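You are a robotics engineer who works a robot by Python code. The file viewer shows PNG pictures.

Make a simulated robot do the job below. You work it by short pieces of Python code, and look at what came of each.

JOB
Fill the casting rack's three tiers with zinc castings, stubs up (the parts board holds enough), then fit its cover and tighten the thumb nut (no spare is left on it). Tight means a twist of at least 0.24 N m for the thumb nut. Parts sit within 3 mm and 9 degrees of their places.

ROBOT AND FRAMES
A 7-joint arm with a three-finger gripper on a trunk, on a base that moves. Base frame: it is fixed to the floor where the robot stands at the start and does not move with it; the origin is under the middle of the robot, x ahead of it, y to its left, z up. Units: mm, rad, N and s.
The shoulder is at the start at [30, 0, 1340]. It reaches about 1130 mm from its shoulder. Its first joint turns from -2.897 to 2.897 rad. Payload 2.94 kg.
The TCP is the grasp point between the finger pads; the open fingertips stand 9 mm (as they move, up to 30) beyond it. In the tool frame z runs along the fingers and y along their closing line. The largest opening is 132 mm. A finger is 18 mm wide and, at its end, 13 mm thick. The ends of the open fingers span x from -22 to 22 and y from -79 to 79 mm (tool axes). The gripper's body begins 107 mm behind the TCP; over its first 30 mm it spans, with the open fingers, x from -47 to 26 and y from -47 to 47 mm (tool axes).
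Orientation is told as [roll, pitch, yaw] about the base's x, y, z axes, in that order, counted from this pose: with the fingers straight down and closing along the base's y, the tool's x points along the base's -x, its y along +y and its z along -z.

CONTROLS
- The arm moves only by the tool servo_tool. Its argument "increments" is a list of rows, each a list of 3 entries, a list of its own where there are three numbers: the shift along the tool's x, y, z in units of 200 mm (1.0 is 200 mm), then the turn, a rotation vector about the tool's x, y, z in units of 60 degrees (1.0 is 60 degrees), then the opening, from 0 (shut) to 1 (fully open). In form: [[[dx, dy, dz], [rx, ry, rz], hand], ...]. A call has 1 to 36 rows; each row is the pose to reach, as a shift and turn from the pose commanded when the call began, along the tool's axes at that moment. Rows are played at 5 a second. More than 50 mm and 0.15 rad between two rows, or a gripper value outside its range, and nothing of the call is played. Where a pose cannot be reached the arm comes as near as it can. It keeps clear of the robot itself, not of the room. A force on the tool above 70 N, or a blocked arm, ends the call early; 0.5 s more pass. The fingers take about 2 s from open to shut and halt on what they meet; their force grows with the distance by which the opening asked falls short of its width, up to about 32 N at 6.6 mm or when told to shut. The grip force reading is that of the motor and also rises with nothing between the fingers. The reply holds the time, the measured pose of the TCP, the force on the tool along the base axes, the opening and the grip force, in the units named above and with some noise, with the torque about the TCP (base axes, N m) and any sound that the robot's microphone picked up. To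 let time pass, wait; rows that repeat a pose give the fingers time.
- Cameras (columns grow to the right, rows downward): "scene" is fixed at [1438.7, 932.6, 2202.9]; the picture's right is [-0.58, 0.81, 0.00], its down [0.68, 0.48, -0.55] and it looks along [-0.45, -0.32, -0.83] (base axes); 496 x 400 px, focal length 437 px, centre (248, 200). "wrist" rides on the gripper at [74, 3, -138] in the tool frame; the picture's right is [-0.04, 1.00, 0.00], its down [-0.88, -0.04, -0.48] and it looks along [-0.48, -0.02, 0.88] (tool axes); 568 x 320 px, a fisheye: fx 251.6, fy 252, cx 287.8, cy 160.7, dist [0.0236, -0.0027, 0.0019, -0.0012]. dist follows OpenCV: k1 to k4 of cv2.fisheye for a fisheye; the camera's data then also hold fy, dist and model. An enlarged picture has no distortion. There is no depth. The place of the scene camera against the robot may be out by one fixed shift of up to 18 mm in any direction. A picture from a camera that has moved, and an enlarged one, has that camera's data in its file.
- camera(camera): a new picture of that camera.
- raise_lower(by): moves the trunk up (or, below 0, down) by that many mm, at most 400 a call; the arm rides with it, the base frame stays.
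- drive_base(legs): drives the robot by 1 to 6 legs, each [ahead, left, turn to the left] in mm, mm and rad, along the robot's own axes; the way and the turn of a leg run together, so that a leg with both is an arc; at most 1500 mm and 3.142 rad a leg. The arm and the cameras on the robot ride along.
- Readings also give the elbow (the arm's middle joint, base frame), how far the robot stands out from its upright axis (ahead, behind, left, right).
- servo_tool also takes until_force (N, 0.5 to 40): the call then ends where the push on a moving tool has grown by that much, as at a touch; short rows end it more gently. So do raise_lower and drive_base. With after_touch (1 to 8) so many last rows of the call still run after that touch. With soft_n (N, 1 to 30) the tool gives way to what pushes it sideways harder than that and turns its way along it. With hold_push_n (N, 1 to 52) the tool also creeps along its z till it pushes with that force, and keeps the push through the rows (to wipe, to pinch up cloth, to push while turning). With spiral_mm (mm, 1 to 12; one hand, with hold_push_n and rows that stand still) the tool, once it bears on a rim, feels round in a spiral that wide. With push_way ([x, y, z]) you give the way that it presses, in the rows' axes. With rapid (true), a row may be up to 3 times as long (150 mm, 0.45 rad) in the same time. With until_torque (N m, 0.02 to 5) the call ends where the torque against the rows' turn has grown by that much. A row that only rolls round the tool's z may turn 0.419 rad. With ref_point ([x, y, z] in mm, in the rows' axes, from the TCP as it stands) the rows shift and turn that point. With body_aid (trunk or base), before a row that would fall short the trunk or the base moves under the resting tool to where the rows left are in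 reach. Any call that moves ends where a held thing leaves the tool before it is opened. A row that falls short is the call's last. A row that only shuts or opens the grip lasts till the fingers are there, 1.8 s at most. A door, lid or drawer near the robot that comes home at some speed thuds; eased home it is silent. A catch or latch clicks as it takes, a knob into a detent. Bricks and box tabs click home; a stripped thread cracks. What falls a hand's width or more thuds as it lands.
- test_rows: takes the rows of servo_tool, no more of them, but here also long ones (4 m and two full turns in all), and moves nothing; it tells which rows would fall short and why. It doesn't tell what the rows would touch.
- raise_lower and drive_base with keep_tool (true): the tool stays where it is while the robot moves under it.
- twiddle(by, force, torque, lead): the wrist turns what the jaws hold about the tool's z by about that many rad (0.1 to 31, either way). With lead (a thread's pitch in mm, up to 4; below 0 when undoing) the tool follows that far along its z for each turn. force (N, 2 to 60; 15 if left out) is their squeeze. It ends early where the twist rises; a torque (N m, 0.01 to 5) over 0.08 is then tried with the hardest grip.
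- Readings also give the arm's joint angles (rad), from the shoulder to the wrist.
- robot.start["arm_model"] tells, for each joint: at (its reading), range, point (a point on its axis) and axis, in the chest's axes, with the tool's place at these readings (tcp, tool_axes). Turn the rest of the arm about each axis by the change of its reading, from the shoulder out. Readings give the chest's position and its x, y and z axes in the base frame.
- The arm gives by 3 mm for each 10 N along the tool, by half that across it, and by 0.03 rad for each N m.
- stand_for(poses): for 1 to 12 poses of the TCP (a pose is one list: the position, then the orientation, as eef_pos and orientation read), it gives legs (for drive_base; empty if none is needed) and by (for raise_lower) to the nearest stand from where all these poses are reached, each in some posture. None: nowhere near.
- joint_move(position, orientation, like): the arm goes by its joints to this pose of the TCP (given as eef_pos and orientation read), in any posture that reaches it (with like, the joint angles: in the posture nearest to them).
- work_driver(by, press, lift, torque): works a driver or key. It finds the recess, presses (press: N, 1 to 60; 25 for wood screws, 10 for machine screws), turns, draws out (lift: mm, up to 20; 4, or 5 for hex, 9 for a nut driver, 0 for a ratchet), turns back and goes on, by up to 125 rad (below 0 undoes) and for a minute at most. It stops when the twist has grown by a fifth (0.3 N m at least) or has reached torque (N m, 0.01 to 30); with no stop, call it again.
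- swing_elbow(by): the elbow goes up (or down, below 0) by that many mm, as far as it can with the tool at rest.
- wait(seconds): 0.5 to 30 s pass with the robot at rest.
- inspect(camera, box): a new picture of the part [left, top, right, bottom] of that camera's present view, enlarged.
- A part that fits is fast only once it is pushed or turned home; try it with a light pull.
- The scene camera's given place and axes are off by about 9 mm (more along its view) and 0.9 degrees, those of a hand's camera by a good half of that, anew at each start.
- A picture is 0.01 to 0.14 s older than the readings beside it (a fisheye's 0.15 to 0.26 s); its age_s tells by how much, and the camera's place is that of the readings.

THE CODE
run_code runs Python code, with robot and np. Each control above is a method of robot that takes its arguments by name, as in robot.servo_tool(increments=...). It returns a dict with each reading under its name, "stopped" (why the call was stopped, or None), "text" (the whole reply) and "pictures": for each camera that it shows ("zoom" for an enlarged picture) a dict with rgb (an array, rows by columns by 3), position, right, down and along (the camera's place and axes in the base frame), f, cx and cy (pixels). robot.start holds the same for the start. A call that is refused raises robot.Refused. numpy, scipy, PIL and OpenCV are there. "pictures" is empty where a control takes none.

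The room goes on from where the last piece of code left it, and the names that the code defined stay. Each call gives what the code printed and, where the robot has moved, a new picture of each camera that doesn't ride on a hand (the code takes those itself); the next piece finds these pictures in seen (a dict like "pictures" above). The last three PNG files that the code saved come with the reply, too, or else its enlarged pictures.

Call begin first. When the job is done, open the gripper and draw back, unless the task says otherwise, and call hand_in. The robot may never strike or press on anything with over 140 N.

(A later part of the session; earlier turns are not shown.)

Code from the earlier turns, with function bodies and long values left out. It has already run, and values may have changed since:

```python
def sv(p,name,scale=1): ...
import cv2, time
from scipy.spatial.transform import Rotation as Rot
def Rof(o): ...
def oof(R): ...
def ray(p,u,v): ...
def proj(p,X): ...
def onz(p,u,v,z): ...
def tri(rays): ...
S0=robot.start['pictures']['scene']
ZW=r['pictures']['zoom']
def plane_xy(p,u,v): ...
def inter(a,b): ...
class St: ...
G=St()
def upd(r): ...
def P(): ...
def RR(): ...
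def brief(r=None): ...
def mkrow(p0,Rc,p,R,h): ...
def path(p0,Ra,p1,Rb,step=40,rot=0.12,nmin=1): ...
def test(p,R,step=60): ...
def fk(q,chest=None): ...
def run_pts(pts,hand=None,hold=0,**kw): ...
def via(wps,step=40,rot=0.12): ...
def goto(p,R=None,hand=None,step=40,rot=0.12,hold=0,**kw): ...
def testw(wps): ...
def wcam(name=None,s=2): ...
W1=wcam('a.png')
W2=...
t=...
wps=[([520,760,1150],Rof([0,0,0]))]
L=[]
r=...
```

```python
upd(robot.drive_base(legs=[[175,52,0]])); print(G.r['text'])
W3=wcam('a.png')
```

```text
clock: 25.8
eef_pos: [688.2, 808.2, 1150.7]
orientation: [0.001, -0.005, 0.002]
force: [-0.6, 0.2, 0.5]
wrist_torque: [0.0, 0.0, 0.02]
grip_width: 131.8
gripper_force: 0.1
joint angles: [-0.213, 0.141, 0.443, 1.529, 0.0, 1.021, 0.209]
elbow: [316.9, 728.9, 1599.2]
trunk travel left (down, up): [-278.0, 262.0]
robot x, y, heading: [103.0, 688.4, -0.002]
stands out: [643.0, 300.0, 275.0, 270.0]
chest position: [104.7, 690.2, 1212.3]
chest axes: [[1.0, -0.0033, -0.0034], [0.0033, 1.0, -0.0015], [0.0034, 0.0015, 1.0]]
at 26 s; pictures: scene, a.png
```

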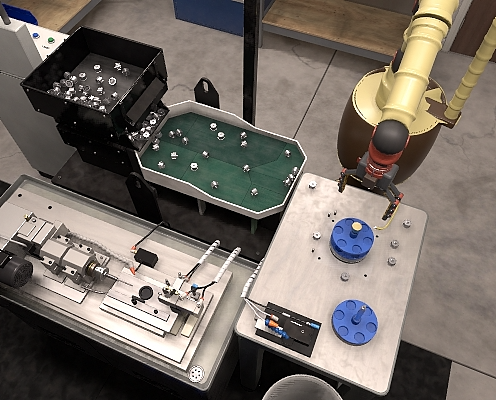

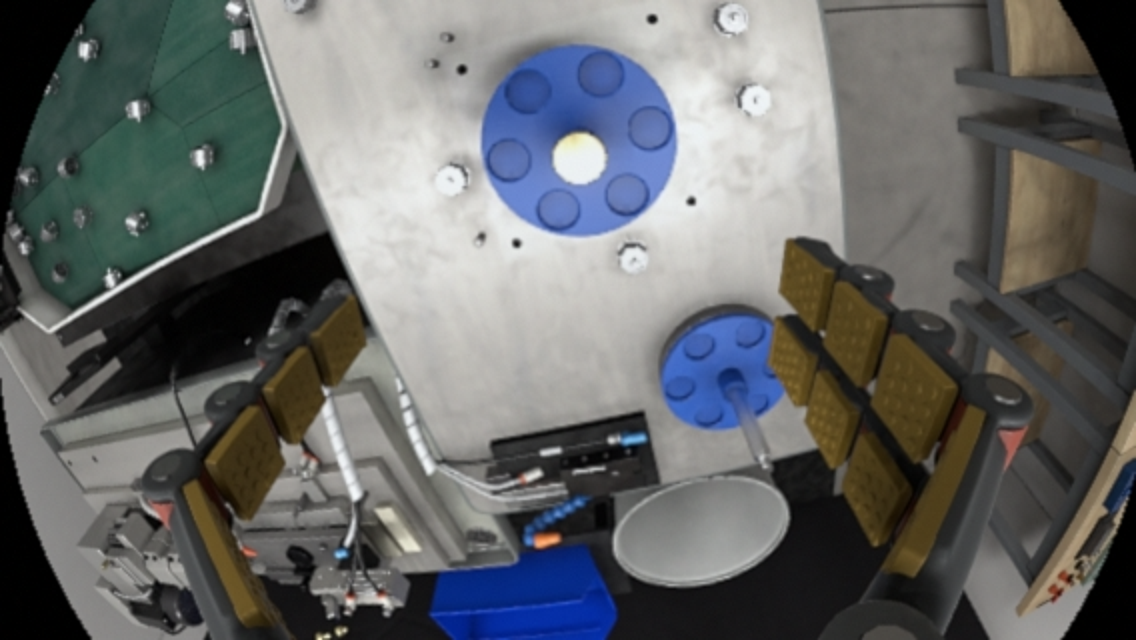

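```python
print('nut top',tri([ray(S0,356.5,226.7),ray(W3,579/2,157/2),ray(W1,578/2,446/2)]))
print('post top',tri([ray(S0,364.5,306.5),ray(W3,767/2,465/2),ray(W1,716/2,604/2)]))
H=[]
for a,b in [((461,69),(479,307)),((652,19),(642,266)),((691,201),(671,401))]:
    X,e=tri([ray(W3,a[0]/2,a[1]/2),ray(W1,b[0]/2,b[1]/2)]);print(X,e);H.append(X)
H.append(onz(W3,516/2,243/2,H[0][2]));print(H)
def zoomat(W,X,half=48):
    u,v=proj(W,X)[0]
    if not(0<u<568 and 0<v<320): return None
    l=int(np.clip(round(u-half),0,568-2*half)); t=int(np.clip(round(v-half),0,320-2*half))
    r=robot.inspect(camera='wrist',box=[l,t,l+2*half,t+2*half])
    return r['pictures']['zoom']
t0=time.time()
Z=zoomat(W3,H[0]); print(time.time()-t0,Z['rgb'].shape,{k:v for k,v in Z.items() if k!='rgb'}); sv(Z,'a.png')
Z=zoomat(W3,[703,703,868]); sv(Z,'b.png')
```

```text
nut top (array([669.07, 810.79, 993.2 ]), [np.float64(1.2676804029455404), np.float64(2.318277441835992), np.float64(1.6397718140263189)])
post top (array([ 901.66,  951.59, 1014.46]), [np.float64(0.4595487552680942), np.float64(0.6703138157126988), np.float64(0.9879403285915876)])
[608.6  718.47 864.82] [np.float64(0.7423952741884017), np.float64(0.7423952741885076)]
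[575.16 874.12 861.42] [np.float64(0.6476754994275549), np.float64(0.6476754994276844)]
[730.93 907.93 863.22] [np.float64(0.9340605393041304), np.float64(0.9340605393039746)]
[array([608.6 , 718.47, 864.82]), array([575.16, 874.12, 861.42]), array([730.93, 907.93, 863.22]), array([763.92, 751.11, 864.82])]
2.5070812702178955 (568, 568, 3) {'position': array([ 614.5,  810.9, 1287.5]), 'right': array([ 0.04,  1.  , -0.  ]), 'down': array([ 0.88, -0.04,  0.48]), 'along': array([ 0.48, -0.02, -0.88]), 'f': 1089.2, 'cx': 581.9, 'cy': 853.2, 'age_s': 0.231}
at 26 s; pictures: a.png, b.png
```

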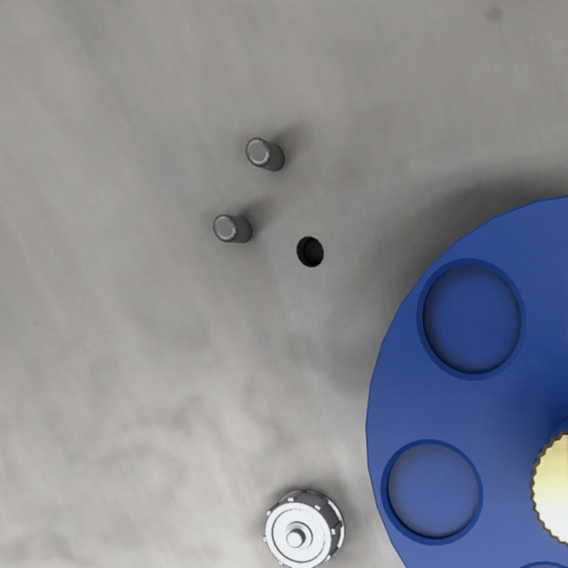

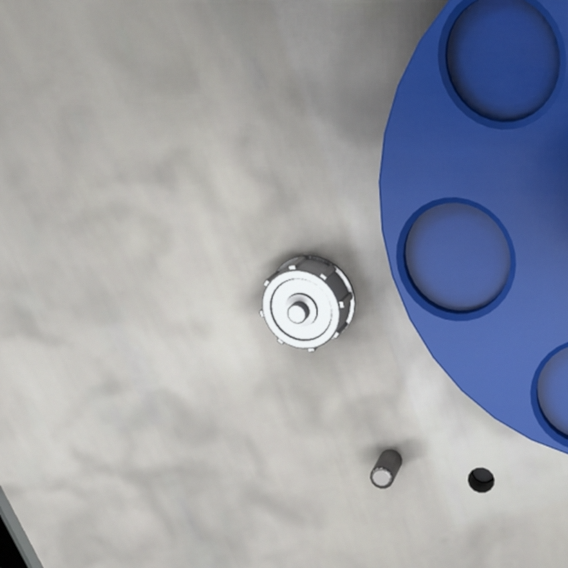

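```python
from scipy import ndimage as ndi
H=[np.array([h[0],h[1],863.]) for h in H]
def findhole(Z,X):
    g=Z['rgb'].astype(float).max(2); g=ndi.gaussian_filter(g,0.7)
    uv=proj(Z,X)[0]
    ring=proj(Z,[X+5*np.array([np.cos(a),np.sin(a),0]) for a in np.linspace(0,6.28,24)])
    A=cv2.contourArea(ring.astype(np.float32))
    y0,x0=int(uv[1]),int(uv[0])
    if not(20<x0<548 and 20<y0<548): return None
    bg=np.median(g[max(0,y0-50):y0+50,max(0,x0-50):x0+50])
    lab,n=ndi.label(g<0.58*bg); best=None
    for i in range(1,n+1):
        m=lab==i; a=m.sum()
        if a<0.6*A or a>1.6*A: continue
        cy,cx=ndi.center_of_mass(ndi.binary_fill_holes(m))
        if np.median(g[m])>0.35*bg: continue
        d=np.hypot(cx-uv[0],cy-uv[1])
        if d<70 and (best is None or d<best[2]): best=(cx,cy,d,a/A)
    return best
OBS=[]
def calshot():
    W=wcam()
    for k,X in enumerate(H):
        u,v=proj(W,X)[0]
        if not(60<u<510 and 10<v<310): continue
        Z=zoomat(W,X,36)
        b=findhole(Z,X)
        print(k,None if b is None else np.round(b,2),end=' | ')
        if b is not None: OBS.append((k,{kk:vv for kk,vv in Z.items() if kk!='rgb'},b[0],b[1],P(),RR()))
    print()
calshot()
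for p,o in [([640,800,1070],[0,0,0]),([660,770,1070],[0,0,1.3]),([680,790,1070],[0,0,2.4]),([600,760,1080],[0,0.35,0.3]),([660,830,1070],[0,0,-1.3]),([690,830,1070],[0,0,-2.5]),([600,700,1060],[0.3,0,-0.6])]:
    goto(p,Rof(o),hold=2); brief(); calshot()
```

```text
0 [306.88 307.34   2.33   0.87] | 2 [264.31 299.94   1.72   0.86] | 3 [296.59 300.29   4.59   0.86] | 
OFF by 4.50998891351195 clock: 27.0
eef_pos: [643.2, 801.3, 1067.1]
orientation: [0.0, -0.001, 0.0]
force: [-0.1, -0.6, -0.5]
mean force: [-0.22, 0.11, -0.88]
wrist_torque: [0.03, -0.02, 0.04]
grip_width: 131.8
gripper_force
t 27.0 p [643.2, 801.3, 1067.1] o [0.0, -0.001, 0.0] F [-0.1, -0.6, -0.5] T [0.03, -0.02, 0.04] w 131.8 gf 0.1 q [-0.22, 0.096, 0.553, 1.672, -0.002, 0.815, 0.216]
0 [316.59 311.46   6.71   0.86] | 1 [263.31 315.88   2.85   0.86] | 2 [269.55 282.95   6.19   0.87] | 3 [301.49 281.81  11.36   0.86] | 
t 29.7 p [659.1, 768.9, 1070.8] o [0.002, 0.004, 1.299] F [0.2, -0.3, 0.1] T [0.0, -0.01, -0.02] w 131.8 gf 0.0 q [-0.152, 0.117, 0.539, 1.646, 0.0, 0.841, -1.148]
0 [239.33 321.17  32.4    0.86] | 1 [236.22 299.32  29.98   0.86] | 2 None | 3 [277.1  311.55  28.7    0.86] | 
t 32.3 p [680.0, 790.1, 1071.1] o [-0.006, 0.004, 2.403] F [0.0, -0.2, -0.4] T [0.04, -0.03, 0.01] w 131.8 gf 0.0 q [-0.183, 0.166, 0.525, 1.59, 0.002, 0.852, -2.224]
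0 [217.83 282.37  47.49   0.87] | 1 None | 2 [265.06 275.47  47.89   0.87] | 3 [249.03 211.    52.8    0.88] | 
t 36.5 p [599.5, 760.5, 1079.2] o [0.004, 0.356, 0.297] F [-0.1, 0.1, 0.6] T [-0.03, -0.03, -0.02] w 131.8 gf 0.0 q [-0.176, 0.206, 0.51, 1.574, -0.044, 1.201, -0.103]
0 [286.08 323.63  34.8    0.85] | 1 [263.31 324.84  32.27   0.86] | 2 [255.51 289.01  26.47   0.86] | 3 [297.64 295.91  30.94   0.86] | 
OFF by 3.0083217912982683 clock: 39.8
eef_pos: [660.2, 829.9, 1073.0]
orientation: [-0.001, -0.003, -1.3]
force: [0.4, -0.1, -0.2]
mean force: [0.3, 0.25, -0.33]
wrist_torque: [-0.03, -0.02, -0.02]
grip_width: 131.8
gripper_fo
t 39.8 p [660.2, 829.9, 1073.0] o [-0.001, -0.003, -1.3] F [0.4, -0.1, -0.2] T [-0.03, -0.02, -0.02] w 131.8 gf 0.1 q [-0.262, 0.136, 0.545, 1.606, -0.002, 0.85, 1.56]
0 [302.63 252.35  31.55   0.88] | 1 [308.29 275.48  35.64   0.89] | 2 [266.9  279.1   34.93   0.88] | 3 [287.09 255.7   36.16   0.89] | 
t 42.5 p [690.7, 829.1, 1069.2] o [-0.001, -0.001, -2.503] F [0.7, 0.7, -0.4] T [-0.02, -0.01, -0.01] w 131.8 gf 0.0 q [-0.248, 0.206, 0.525, 1.531, 0.003, 0.874, 2.745]
0 None | 1 [277.7  248.04  50.04   0.9 ] | 2 [282.   233.34  54.67   0.89] | 3 [242.76 253.54  55.77   0.9 ] | 
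t 46.4 p [598.8, 701.1, 1058.9] o [0.3, -0.005, -0.594] F [-0.3, 1.0, -0.6] T [0.01, 0.04, 0.04] w 131.8 gf 0.0 q [0.124, -0.185, 0.77, 1.827, 0.459, 0.635, 0.108]
0 [284.62 279.74  20.43   0.88] | 2 None | 3 [269.17 272.82  17.11   0.86] |
at 46 s; pictures: scene, 086_zoom.png, 087_zoom.png, 088_zoom.png
```

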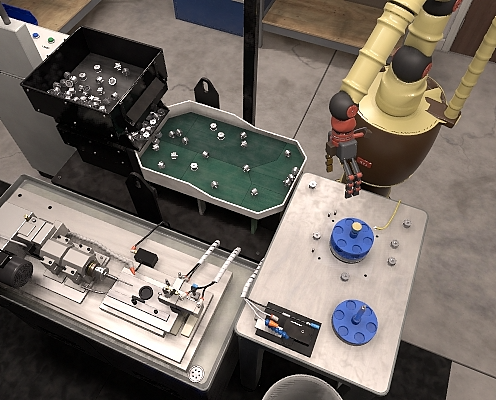

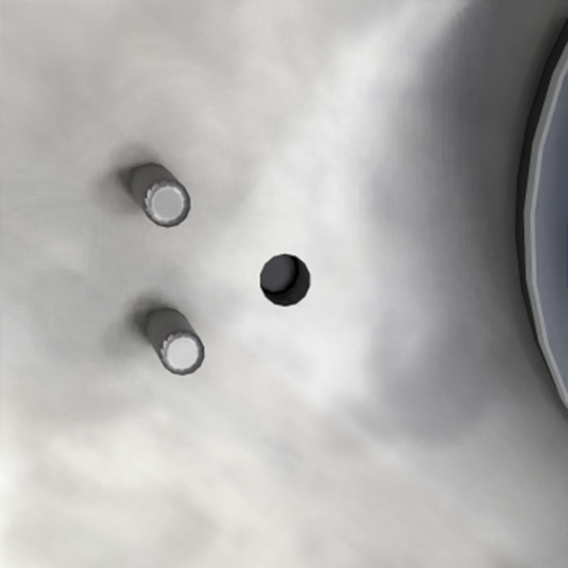

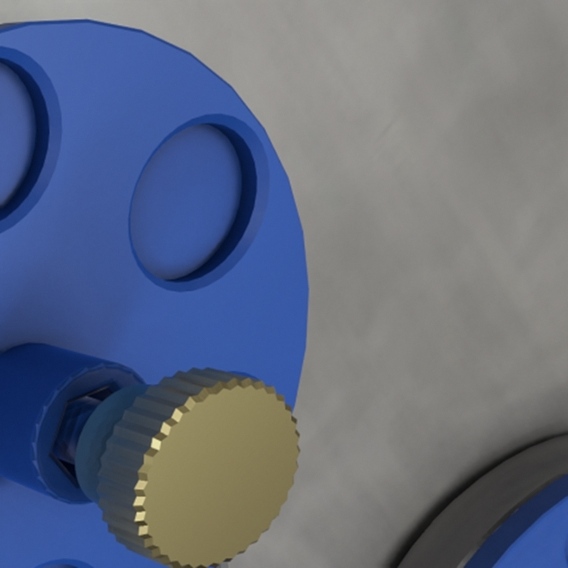

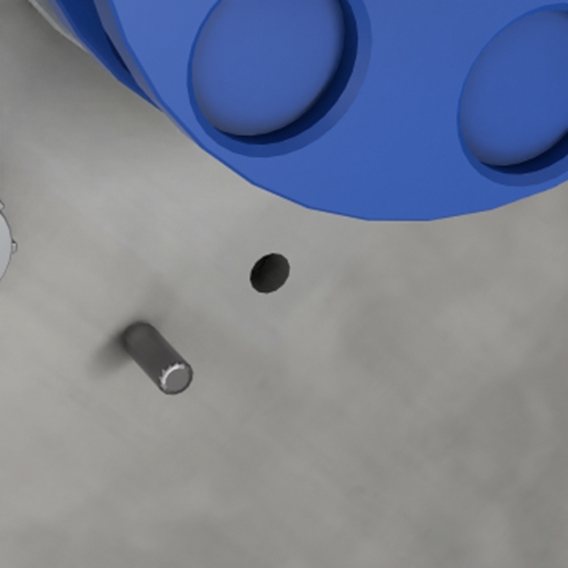

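```python
from scipy.optimize import least_squares
def corr(Z,c):
    Z=dict(Z); M=np.stack([Z['right'],Z['down'],Z['along']],1)
    Z['position']=np.array(Z['position'])+M@c[:3]
    M=M@Rot.from_rotvec(c[3:6]).as_matrix()
    Z['right'],Z['down'],Z['along']=M.T
    return Z
def res(x):
    out=[]
    for k,Z,u,v,_,_ in OBS:
        o,d=ray(corr(Z,x[:6]),u,v); X=x[6+3*k:9+3*k]
        e=(X-o)-d*((X-o)@d); out+=list(e)
    return np.array(out)
s=least_squares(res,np.r_[np.zeros(6),np.concatenate(H)],x_scale=[1,1,1,.003,.003,.003]+[1]*12)
print(s.x[:3],np.degrees(s.x[3:6])); print(s.x[6:].reshape(4,3)); e=res(s.x).reshape(-1,3)
for o,ee in zip(OBS,e): print(o[0],o[4],ee)
print(np.sqrt((e**2).sum(1).mean()))
CAL=s.x[:6].copy(); H=list(s.x[6:].reshape(4,3))
print([np.linalg.norm(H[i]-H[(i+1)%4]) for i in range(4)])
C=np.linalg.inv(s.jac.T@s.jac)*(e**2).sum()/(2*len(e)-18); print(np.sqrt(np.diag(C))[:9]*[1,1,1,57,57,57,1,1,1])
```

```text
[ 1.84 -0.66 15.83] [0.43 0.18 0.17]
[[612.93 722.64 848.87]
 [579.83 877.61 848.61]
 [734.97 910.9  847.64]
 [767.83 755.8  848.66]]
0 [ 688.2  808.2 1150.7] [ 0.04  0.99 -0.21]
2 [ 688.2  808.2 1150.7] [-0.41 -0.2  -0.16]
3 [ 688.2  808.2 1150.7] [-0.49  0.71 -0.27]
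0 [ 643.2  801.3 1067.1] [ 0.15 -0.35  0.1 ]
1 [ 643.2  801.3 1067.1] [ 0.44 -0.04 -0.  ]
2 [ 643.2  801.3 1067.1] [ 0.52 -0.26  0.16]
3 [ 643.2  801.3 1067.1] [ 0.71 -0.57  0.48]
0 [ 659.1  768.9 1070.8] [-0.26 -0.23  0.01]
1 [ 659.1  768.9 1070.8] [ 0.1  -0.21 -0.12]
3 [ 659.1  768.9 1070.8] [-0.06 -0.48 -0.09]
0 [ 680.   790.1 1071.1] [ 0.11 -0.14 -0.03]
2 [ 680.   790.1 1071.1] [-0.02 -0.03 -0.01]
3 [ 680.   790.1 1071.1] [-0.07  0.09 -0.  ]
0 [ 599.5  760.5 1079.2] [-0.09  0.08 -0.02]
1 [ 599.5  760.5 1079.2] [-0.37 -0.08 -0.03]
2 [ 599.5  760.5 1079.2] [-0.37  0.18 -0.08]
3 [ 599.5  760.5 1079.2] [0.27 0.31 0.14]
0 [ 660.2  829.9 1073. ] [ 0.19 -0.4   0.18]
1 [ 660.2  829.9 1073. ] [ 0.22  0.11 -0.05]
2 [ 660.2  829.9 1073. ] [0.19 0.02 0.05]
3 [ 660.2  829.9 1073. ] [ 0.13 -0.02  0.05]
1 [ 690.7  829.1 1069.2] [-0.39  0.22  0.2 ]
2 [ 690.7  829.1 1069.2] [0.08 0.28 0.03]
3 [ 690.7  829.1 1069.2] [-0.32  0.34 -0.13]
0 [ 598.8  701.1 1058.9] [-0.13  0.05 -0.03]
3 [ 598.8  701.1 1058.9] [-0.17 -0.38 -0.18]
0.4800716159660661
[np.float64(158.46325257145236), np.float64(158.67301886299325), np.float64(158.54037550377757), np.float64(158.40674803477248)]
[1.06 1.03 0.63 0.14 0.16 0.08 0.22 0.24 0.97]
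at 46 s; pictures: none, as the robot has not moved
```

```python
def res2(x):
    out=[]
    for k,Z,u,v,_,_ in OBS:
        Zc=corr(Z,x[:6]); Zc['f']=Zc['f']*x[18]
        o,d=ray(Zc,u,v); X=x[6+3*k:9+3*k]
        e=(X-o)-d*((X-o)@d); out+=list(e)
    return np.array(out)
s2=least_squares(res2,np.r_[s.x,1.],x_scale=[1,1,1,.003,.003,.003]+[1]*12+[.003])
print(s2.x[:3],np.degrees(s2.x[3:6]),'%.4f'%s2.x[18],s2.x[6:18].reshape(4,3),np.sqrt((res2(s2.x)**2).sum()/len(OBS)))
W=wcam()
r=robot.inspect(camera='wrist',box=[120,60,450,300]); Z=r['pictures']['zoom']
im=cv2.resize(Z['rgb'],None,fx=2,fy=2,interpolation=cv2.INTER_CUBIC)
pts=np.array([[9,-66,9],[-9,-66,9],[22,66,9],[4,66,9],[-4,66,9],[-22,66,9]])@RR().T+P()
for ZZ,c in [(Z,(255,0,0)),(corr(Z,CAL),(0,255,0))]:
    for u,v in proj(ZZ,pts): cv2.circle(im,(int(2*u),int(2*v)),3,c,-1)
sv(im,'a.png')
```

```text
[ 1.85 -0.66 15.94] [0.43 0.18 0.17] 0.9997 [[612.93 722.64 848.88]
 [579.83 877.61 848.61]
 [734.96 910.89 847.66]
 [767.82 755.81 848.67]] 0.4800566672417993
at 46 s; pictures: a.png
```

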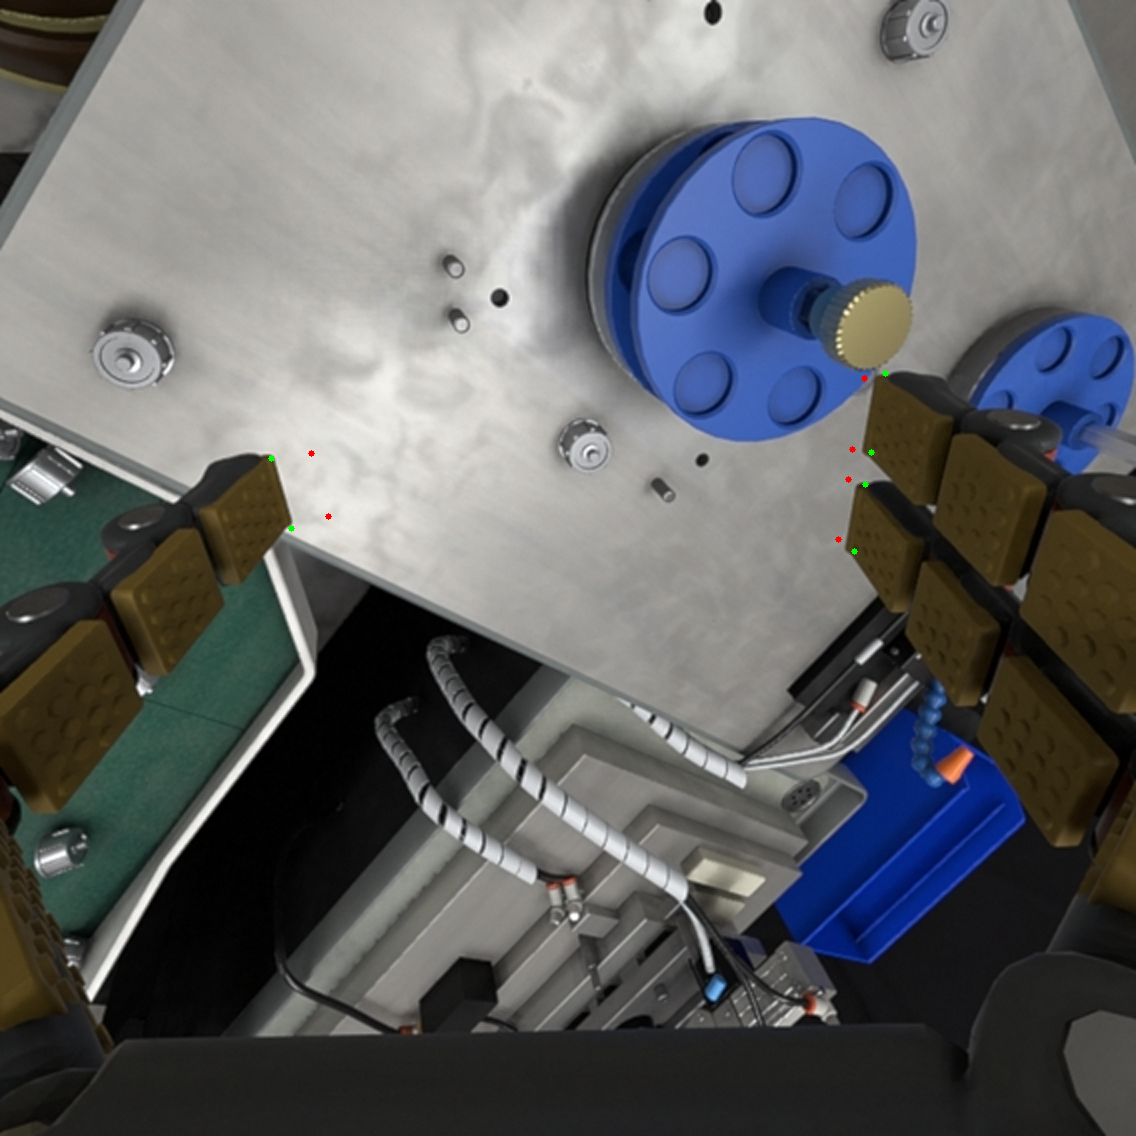

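```python
_wc=wcam
def wcam(name=None,s=2):
    p=corr(robot.camera(camera='wrist')['pictures']['wrist'],CAL)
    if name: sv(p,name,s)
    return p
def zoomat(W,X,half=48):
    u,v=proj(W,X)[0]
    if not(0<u<568 and 0<v<320): return None
    l=int(np.clip(round(u-half),0,568-2*half)); t=int(np.clip(round(v-half),0,320-2*half))
    return corr(robot.inspect(camera='wrist',box=[l,t,l+2*half,t+2*half])['pictures']['zoom'],CAL)
def rel(d=(0,0,0),hand=None,n=1,hold=0,**kw):
    # shift in base axes relative to the commanded pose
    if hand is not None: G.hand=hand
    d=RR().T@np.array(d,float)/200
    rows=[[[float(x) for x in d*(i+1)/n],[0,0,0],float(G.hand)] for i in range(n)]
    rows+=[rows[-1]]*hold
    return upd(robot.servo_tool(increments=rows,**kw))
def grip(w,hold=2):
    r=rel(hand=w/132.,hold=hold); return r
def gotop(p,R=None,tol=0.5,hand=None,step=40,rot=0.12,it=2):
    if R is None: R=RR()
    r=run_pts(via([(p,R)],step,rot),hand,1)
    for i in range(it):
        if r.get('stopped'): return r
        e=np.linalg.norm(P()-np.array(p)); a=np.linalg.norm(Rot.from_matrix(RR().T@R).as_rotvec())
        if e<tol and a<0.004: break
        if e>12: print('FAR OFF',e,a); break
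        r=run_pts([(np.array(p,float),R)],None,1)
    return r
goto([540,700,1000],Rof([0,0,0]))
gotop([520,720,885],Rof([0,0,0])); brief()
rel([0,0,-34],n=17,until_force=3); brief(); print(G.r['text'])
rel([0,0,45],n=2); grip(44); brief()
Z=zoomat(wcam(),P()+[0,0,-10],100); sv(Z,'a.png',2)
```

```text
t 50.6 p [519.5, 719.4, 884.1] o [-0.002, -0.001, 0.002] F [0.1, -0.5, 0.6] T [0.02, 0.04, -0.01] w 131.8 gf 0.1 q [-0.082, 0.016, 0.953, 1.833, -0.005, 0.337, 0.082]
STOPPED: stopped in row 15: the force on the tool changed by as much as was asked; the commanded pose now lies on the row's line, as far along as the tool got
t 54.1 p [521.8, 719.2, 858.6] o [-0.002, -0.001, 0.002] F [-0.1, -0.1, -0.2] T [0.01, 0.0, -0.02] w 131.8 gf 0.0 q [-0.08, 0.066, 0.981, 1.801, -0.003, 0.288, 0.08]
clock: 54.1
eef_pos: [521.8, 719.2, 858.6]
orientation: [-0.002, -0.001, 0.002]
force: [-0.1, -0.1, -0.2]
wrist_torque: [0.01, 0.0, -0.02]
grip_width: 131.8
gripper_force: 0.0
joint angles: [-0.08, 0.066, 0.981, 1.801, -0.003, 0.288, 0.08]
elbow: [358.9, 705.2, 1511.9]
joints allow a turn about the tool's z of: [2.793, -2.967]
trunk travel left (down, up): [-278.0, 262.0]
robot x, y, heading: [102.6, 688.3, -0.002]
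stands out: [473.0, 300.0, 274.0, 270.0]
chest position: [103.8, 689.7, 1213.1]
chest axes: [[1.0, -0.0033, -0.0038], [0.0033, 1.0, -0.0012], [0.0038, 0.0012, 1.0]]
stopped in row 15: the force on the tool changed by as much as was asked; the commanded pose now lies on the row's line, as far along as the tool got
t 57.1 p [520.5, 719.2, 901.1] o [-0.003, -0.002, 0.002] F [-0.7, -0.2, 0.0] T [0.02, -0.02, -0.02] w 43.8 gf 0.0 q [-0.08, -0.017, 0.929, 1.859, -0.007, 0.368, 0.082]
at 57 s; pictures: scene, a.png
```

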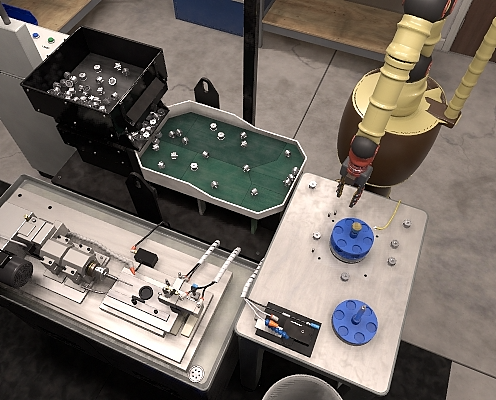

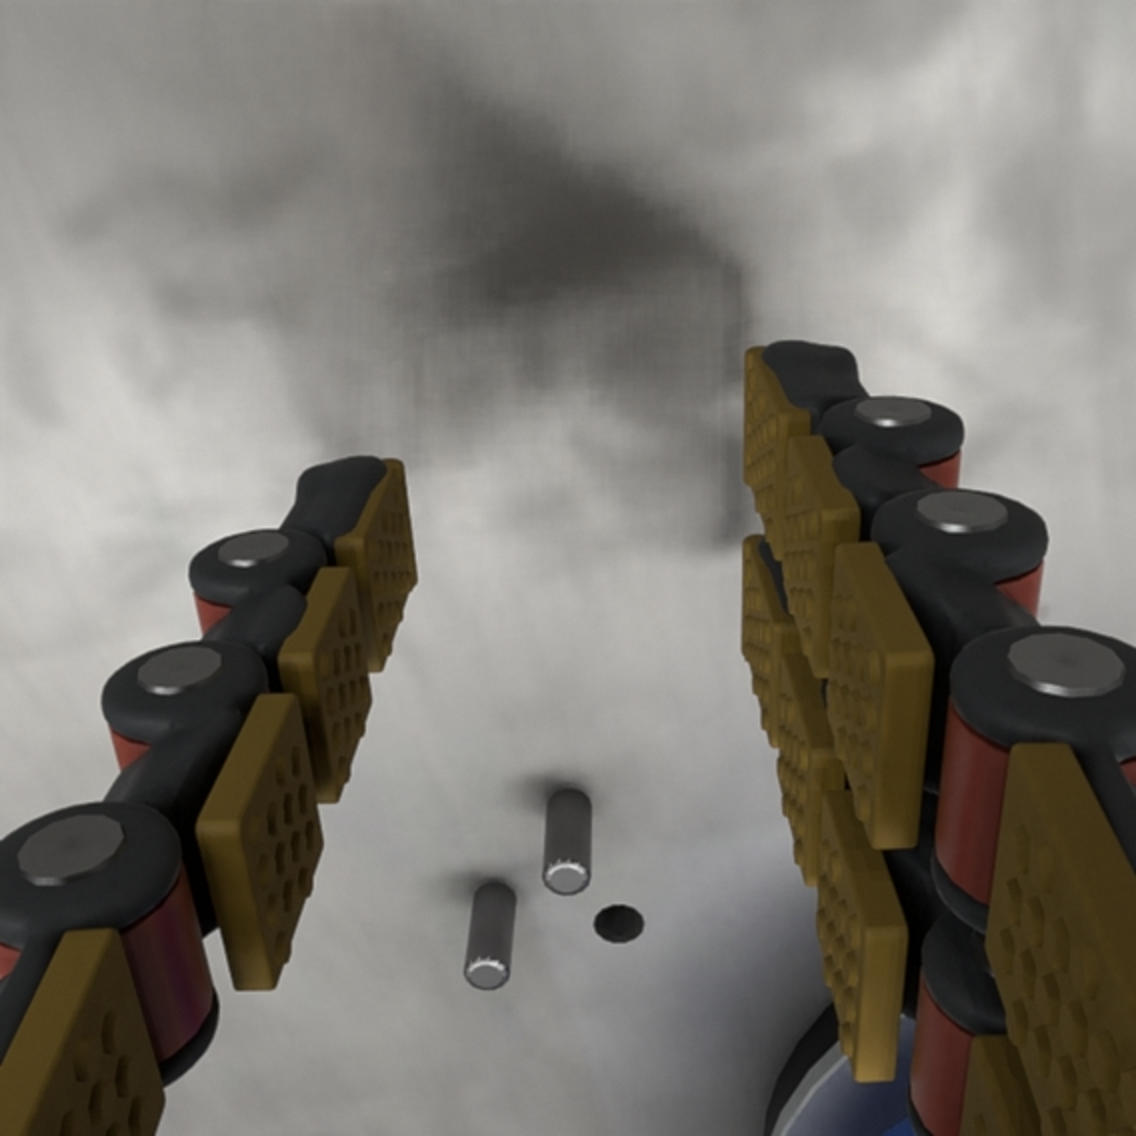

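```python
def tool_ray(Z,u,v):
    o,d=ray(Z,u,v); return RR().T@(o-P()),RR().T@d
def on_tool_y(Z,u,v,y):
    o,d=tool_ray(Z,u,v); return o+d*(y-o[1])/d[1]
for u,v,y in [(402,461,-22),(418,580,-22),(745,349,22),(744,478,22),(742,540,22),(741,650,22)]:
    print(on_tool_y(Z,u/2,v/2,y))
rel([0,0,-14],n=1)
rel([0,0,-20],n=14,until_force=3); brief()
rel([0,0,10],n=1); grip(32); brief()
rel([0,0,-16],n=14,until_force=3); brief()
rel([0,0,60],n=2); brief()
```

```text
[  7.29 -22.    31.33]
[-10.48 -22.    32.28]
[21.06 22.   28.17]
[ 4.28 22.   27.85]
[-5.22 22.   29.51]
[-22.    22.    29.45]
STOPPED: stopped in row 9: the force on the tool changed by as much as was asked; the commanded pose now lies on the row's line, as far along as the tool got
t 60.0 p [522.4, 720.0, 879.1] o [-0.002, -0.001, 0.002] F [-0.1, -0.8, 1.4] T [0.03, 0.08, 0.02] w 43.8 gf 0.0 q [-0.084, 0.028, 0.953, 1.829, -0.003, 0.328, 0.08]
t 61.8 p [521.9, 720.5, 889.2] o [-0.003, -0.001, 0.002] F [0.8, -0.7, -0.9] T [0.0, -0.04, -0.04] w 32.0 gf 0.2 q [-0.086, 0.01, 0.941, 1.84, -0.01, 0.347, 0.089]
STOPPED: stopped in row 11: the force on the tool changed by as much as was asked; the commanded pose now lies on the row's line, as far along as the tool got
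t 64.5 p [522.0, 720.5, 880.3] o [-0.003, -0.001, 0.002] F [0.0, -0.2, 2.3] T [0.04, 0.01, 0.01] w 32.0 gf 0.0 q [-0.084, 0.03, 0.953, 1.829, -0.009, 0.328, 0.086]
t 65.3 p [522.6, 719.8, 937.6] o [-0.003, -0.002, 0.002] F [-0.3, 0.0, 0.0] T [0.0, 0.0, 0.02] w 32.0 gf 0.1 q [-0.084, -0.073, 0.876, 1.888, -0.007, 0.445, 0.086]
at 65 s; pictures: scene
```

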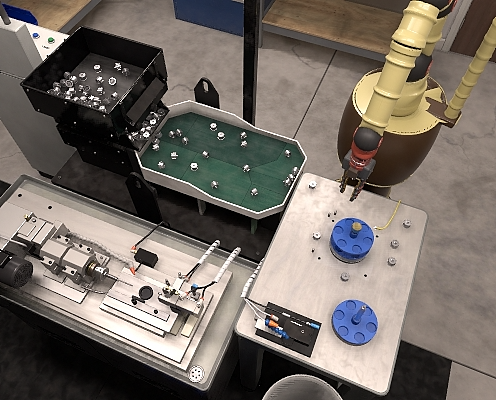

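```python
# fingertip constraints (camera pose in the tool frame is constant)
Wn=robot.camera(camera='wrist')['pictures']['wrist']
camT={'position':RR().T@(Wn['position']-P()),'right':RR().T@Wn['right'],'down':RR().T@Wn['down'],'along':RR().T@Wn['along']}
print(camT)
ZT=dict(camT); ZT.update(f=Z['f'],cx=Z['cx'],cy=Z['cy'])
FO=[((402,461),(8.8,-21.9,29.6)),((418,580),(-8.8,-21.9,29.6)),((745,349),(21.8,21.9,29.6)),((742,540),(-4.2,21.9,29.6)),((744,478),(4.2,21.9,29.6)),((741,650),(-21.8,21.9,29.6))]
def res3(x):
    out=list(res(x))
    Zc=corr(ZT,x[:6])
    for (u,v),X in FO:
        o,d=ray(Zc,u/2,v/2); X=np.array(X); out+=list(1.0*((X-o)-d*((X-o)@d)))
    out+=[0.7*(x[8+3*k]-849.5) for k in range(4)]
    return np.array(out)
s3=least_squares(res3,s.x,x_scale=[1,1,1,.003,.003,.003]+[1]*12)
print(s3.x[:3],np.degrees(s3.x[3:6]),s3.x[6:].reshape(4,3)); e=res3(s3.x); print(np.sqrt((e[:78]**2).sum()/26)); print(e[78:96].reshape(-1,3))
CAL=s3.x[:6].copy()
ZTAB=849.5
gotop([500,590,960],Rof([0,0,0]),hand=0.7)
W=wcam(); ZA=zoomat(W,[527,584,860],40); sv(ZA,'a.png',2)
goto([500,560,960],Rof([0,-0.6,0.0]),hold=2); brief()
W=wcam('c.png'); ZB=zoomat(W,[527,584,860],40); 
if ZB is not None: sv(ZB,'b.png',2)
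```

```text
{'position': array([  72.51,    4.33, -138.46]), 'right': array([-0.04,  1.  ,  0.  ]), 'down': array([-0.88, -0.04, -0.47]), 'along': array([-0.47, -0.02,  0.88])}
[ 0.86 -3.07 15.2 ] [0.04 0.33 0.18] [[613.04 722.64 849.12]
 [579.85 877.52 849.25]
 [734.81 910.74 849.12]
 [767.91 755.88 849.28]]
0.5596423327937585
[[ 0.28 -0.1   0.09]
 [-0.12 -0.23 -0.1 ]
 [ 0.55 -0.04  0.17]
 [ 0.42  0.08  0.19]
 [ 0.06 -0.11  0.04]
 [-0.17  0.02 -0.1 ]]
t 69.7 p [500.6, 559.7, 958.0] o [-0.001, -0.597, -0.003] F [-0.6, -0.3, 0.4] T [-0.02, -0.01, -0.04] w 92.4 gf 0.1 q [0.529, -0.962, 1.522, 1.932, 1.197, 0.309, -1.63]
at 70 s; pictures: scene, a.png, c.png, b.png
```

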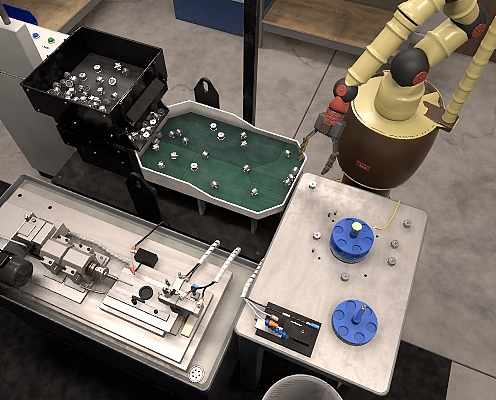

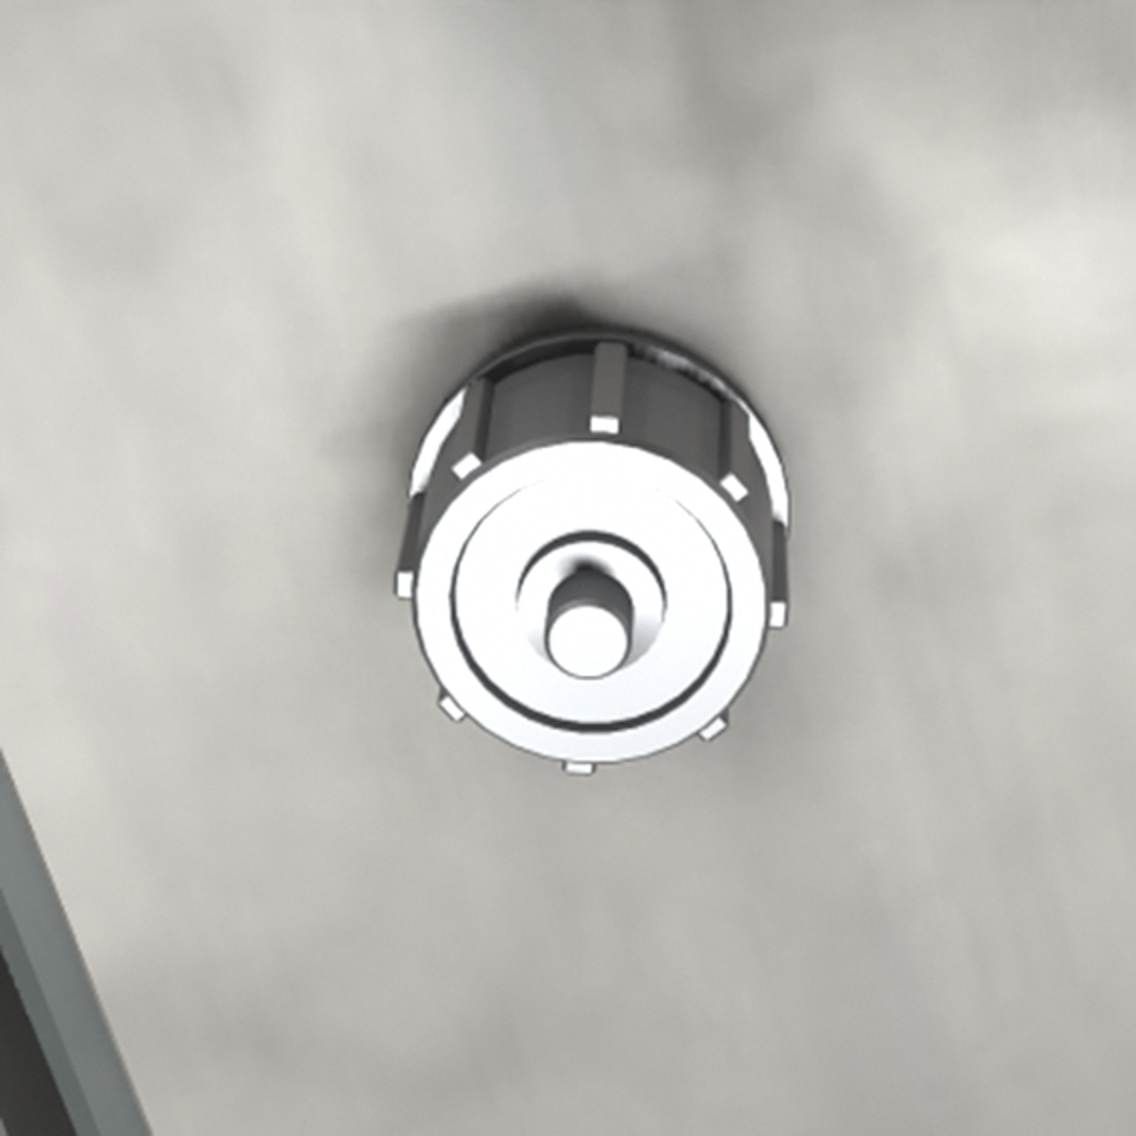

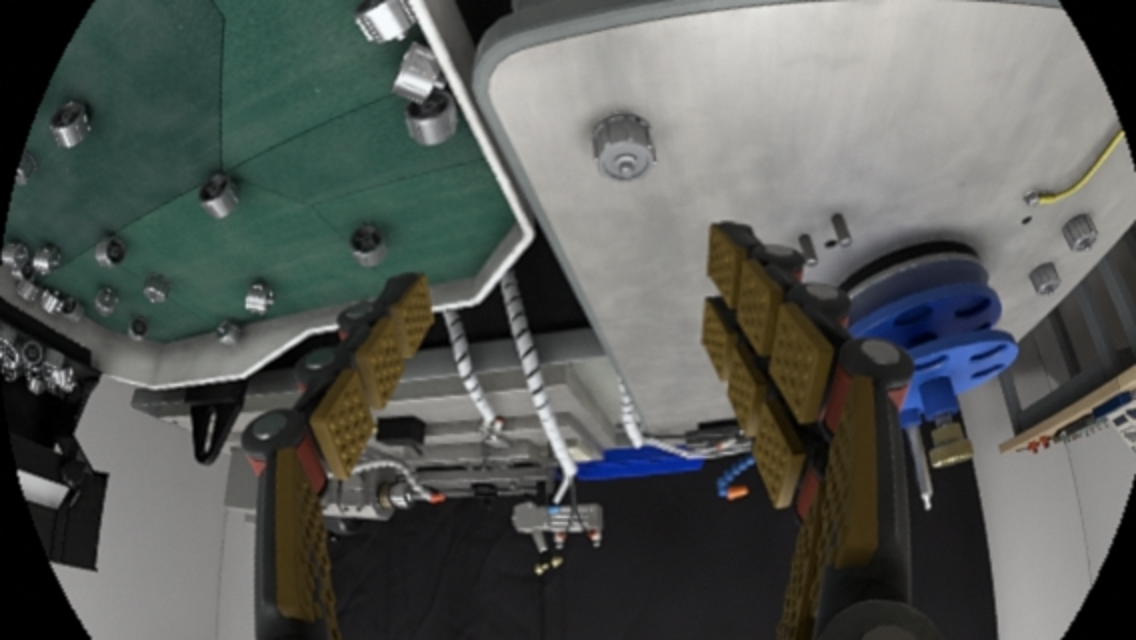

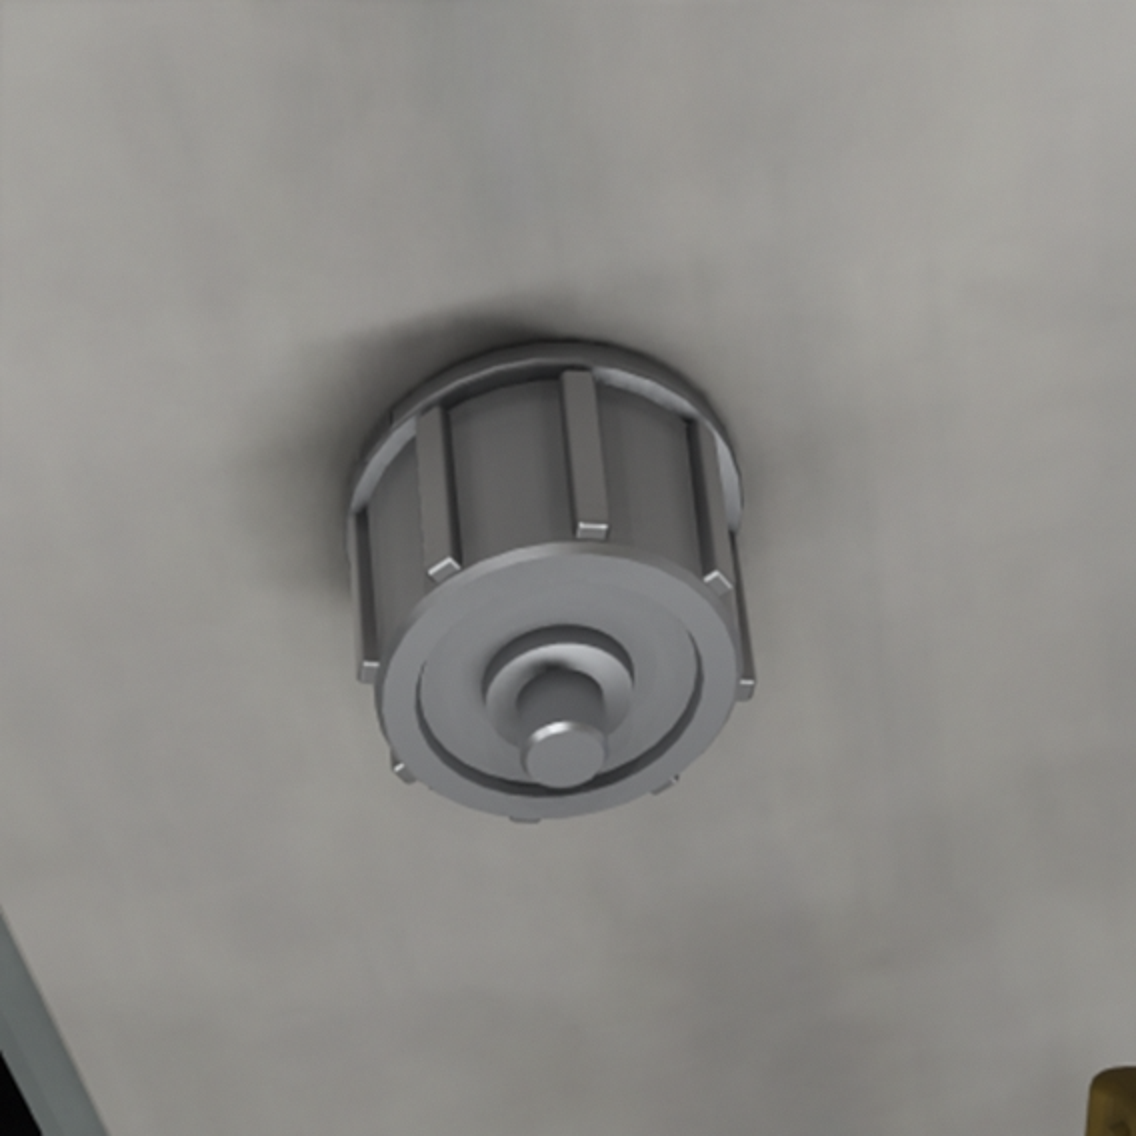

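```python
goto([540,560,1020],Rof([0,0,0.0]),hold=2); brief()
st,e=tri([ray(ZA,588/2,642/2),ray(ZB,564/2,758/2)]); print('stub top',st,e)
tp,e=tri([ray(ZA,590/2,601/2),ray(ZB,559/2,684/2)]); print('top',tp,e)
print('rib top',tri([ray(ZA,604/2,424/2),ray(ZB,593/2,528/2)]))
for n,a,b,z in [('top dia',(416,590),(766,612),tp[2]),('rib',(396,583),(788,615),tp[2]-2),('flange',(409,500),(790,520),ZTAB+2),('stub',(547,640),(630,642),st[2])]:
    print(n,np.linalg.norm(onz(ZA,a[0]/2,a[1]/2,z)-onz(ZA,b[0]/2,b[1]/2,z)))
def circ(c,r,ax=(0,0,1),n=48):
    ax=np.array(ax,float); ax/=np.linalg.norm(ax); e1=np.cross(ax,[0,0,1.] if abs(ax[2])<.9 else [1.,0,0]); e1/=np.linalg.norm(e1); e2=np.cross(ax,e1)
    a=np.linspace(0,2*np.pi,n,endpoint=False)
    return np.array(c)+r*(np.cos(a)[:,None]*e1+np.sin(a)[:,None]*e2)
```

```text
t 72.4 p [537.9, 559.8, 1021.9] o [0.003, -0.003, 0.0] F [-0.2, -0.2, 0.0] T [0.01, -0.02, -0.02] w 92.4 gf 0.0 q [0.304, -0.133, 0.785, 1.834, 0.005, 0.648, -0.312]
stub top [525.23 584.79 874.53] [np.float64(0.6773767382565409), np.float64(0.67737673825679)]
top [525.11 584.88 868.12] [np.float64(0.6089461774226785), np.float64(0.608946177422936)]
rib top (array([512.8 , 586.43, 867.43]), [np.float64(0.6580317162439343), np.float64(0.6580317162440307)])
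top dia 23.586089293701523
rib 26.692509114226166
flange 27.28063614004162
stub 5.450142589156273
at 72 s; pictures: scene
```

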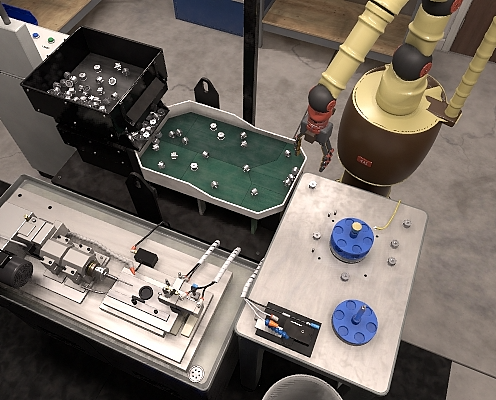

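```python
grip(132)
wps=[([560,450,1060],Rof([0,0,-0.5])),([570,330,1060],Rof([0,0,-0.9]))]
print(testw(wps))
run_pts(via(wps),hold=2); brief(); print(G.r['elbow'])
WA=wcam('a.png')
r=robot.inspect(camera='wrist',box=[130,0,450,320]); ZA=corr(r['pictures']['zoom'],CAL); sv(ZA,'b.png',2)
```

```text
every row is in reach
t 77.3 p [567.3, 329.2, 1061.1] o [-0.004, -0.002, -0.902] F [0.8, -0.4, 0.6] T [0.03, 0.03, -0.02] w 131.3 gf 0.1 q [0.684, 0.143, 0.644, 1.492, -0.003, 0.855, 0.216]
[300.8, 550.0, 1569.3]
at 77 s; pictures: scene, a.png, b.png
```

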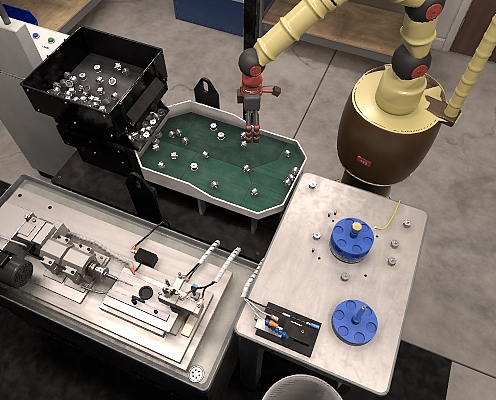

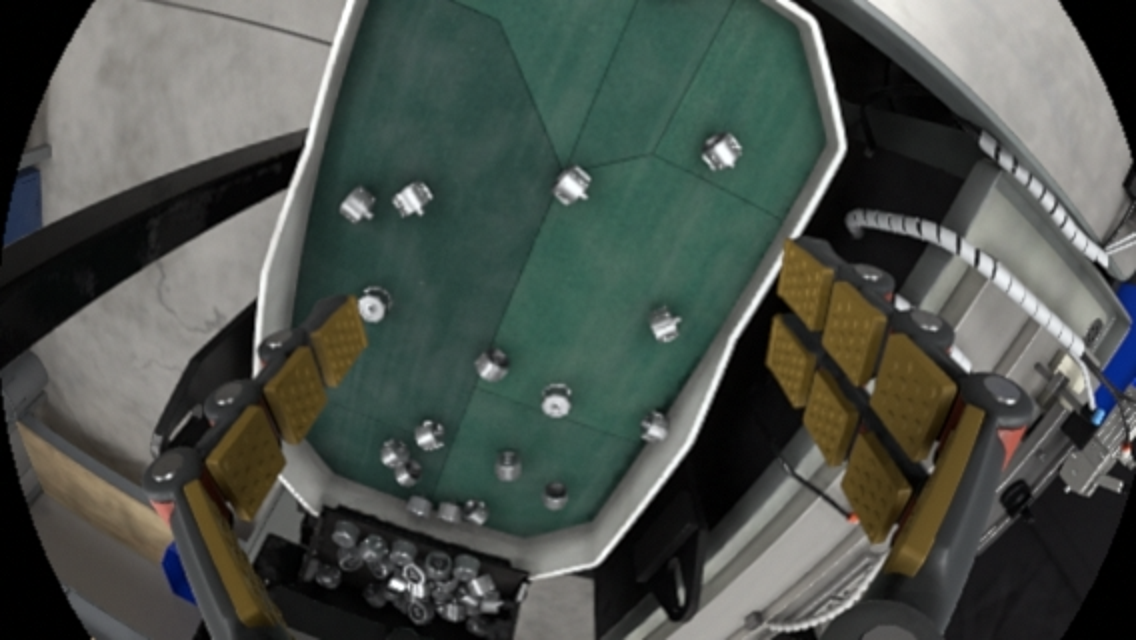

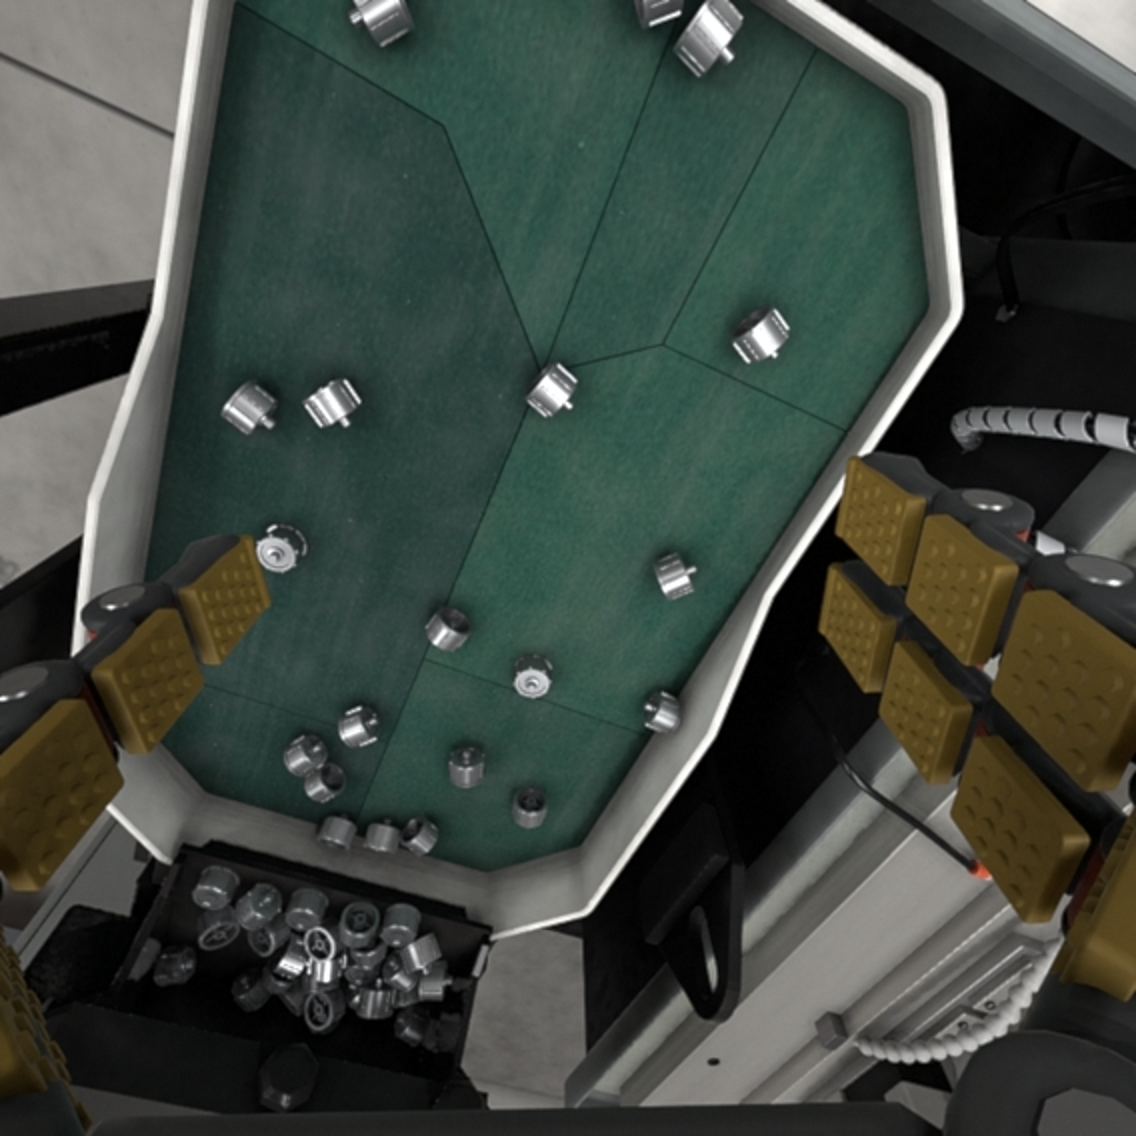

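```python
wps=[([480,480,1060],Rof([0,0,-0.9]))]
run_pts(via(wps),hold=2); brief()
WB=wcam('a.png')
r=robot.inspect(camera='wrist',box=[130,0,450,320]); ZB=corr(r['pictures']['zoom'],CAL); sv(ZB,'b.png',2)
```

```text
t 79.7 p [485.3, 481.1, 1060.1] o [-0.004, -0.002, -0.902] F [-0.4, 0.7, 0.6] T [0.02, -0.01, -0.01] w 131.3 gf 0.1 q [0.525, -0.208, 0.735, 1.89, -0.003, 0.721, 0.375]
at 80 s; pictures: scene, a.png, b.png
```

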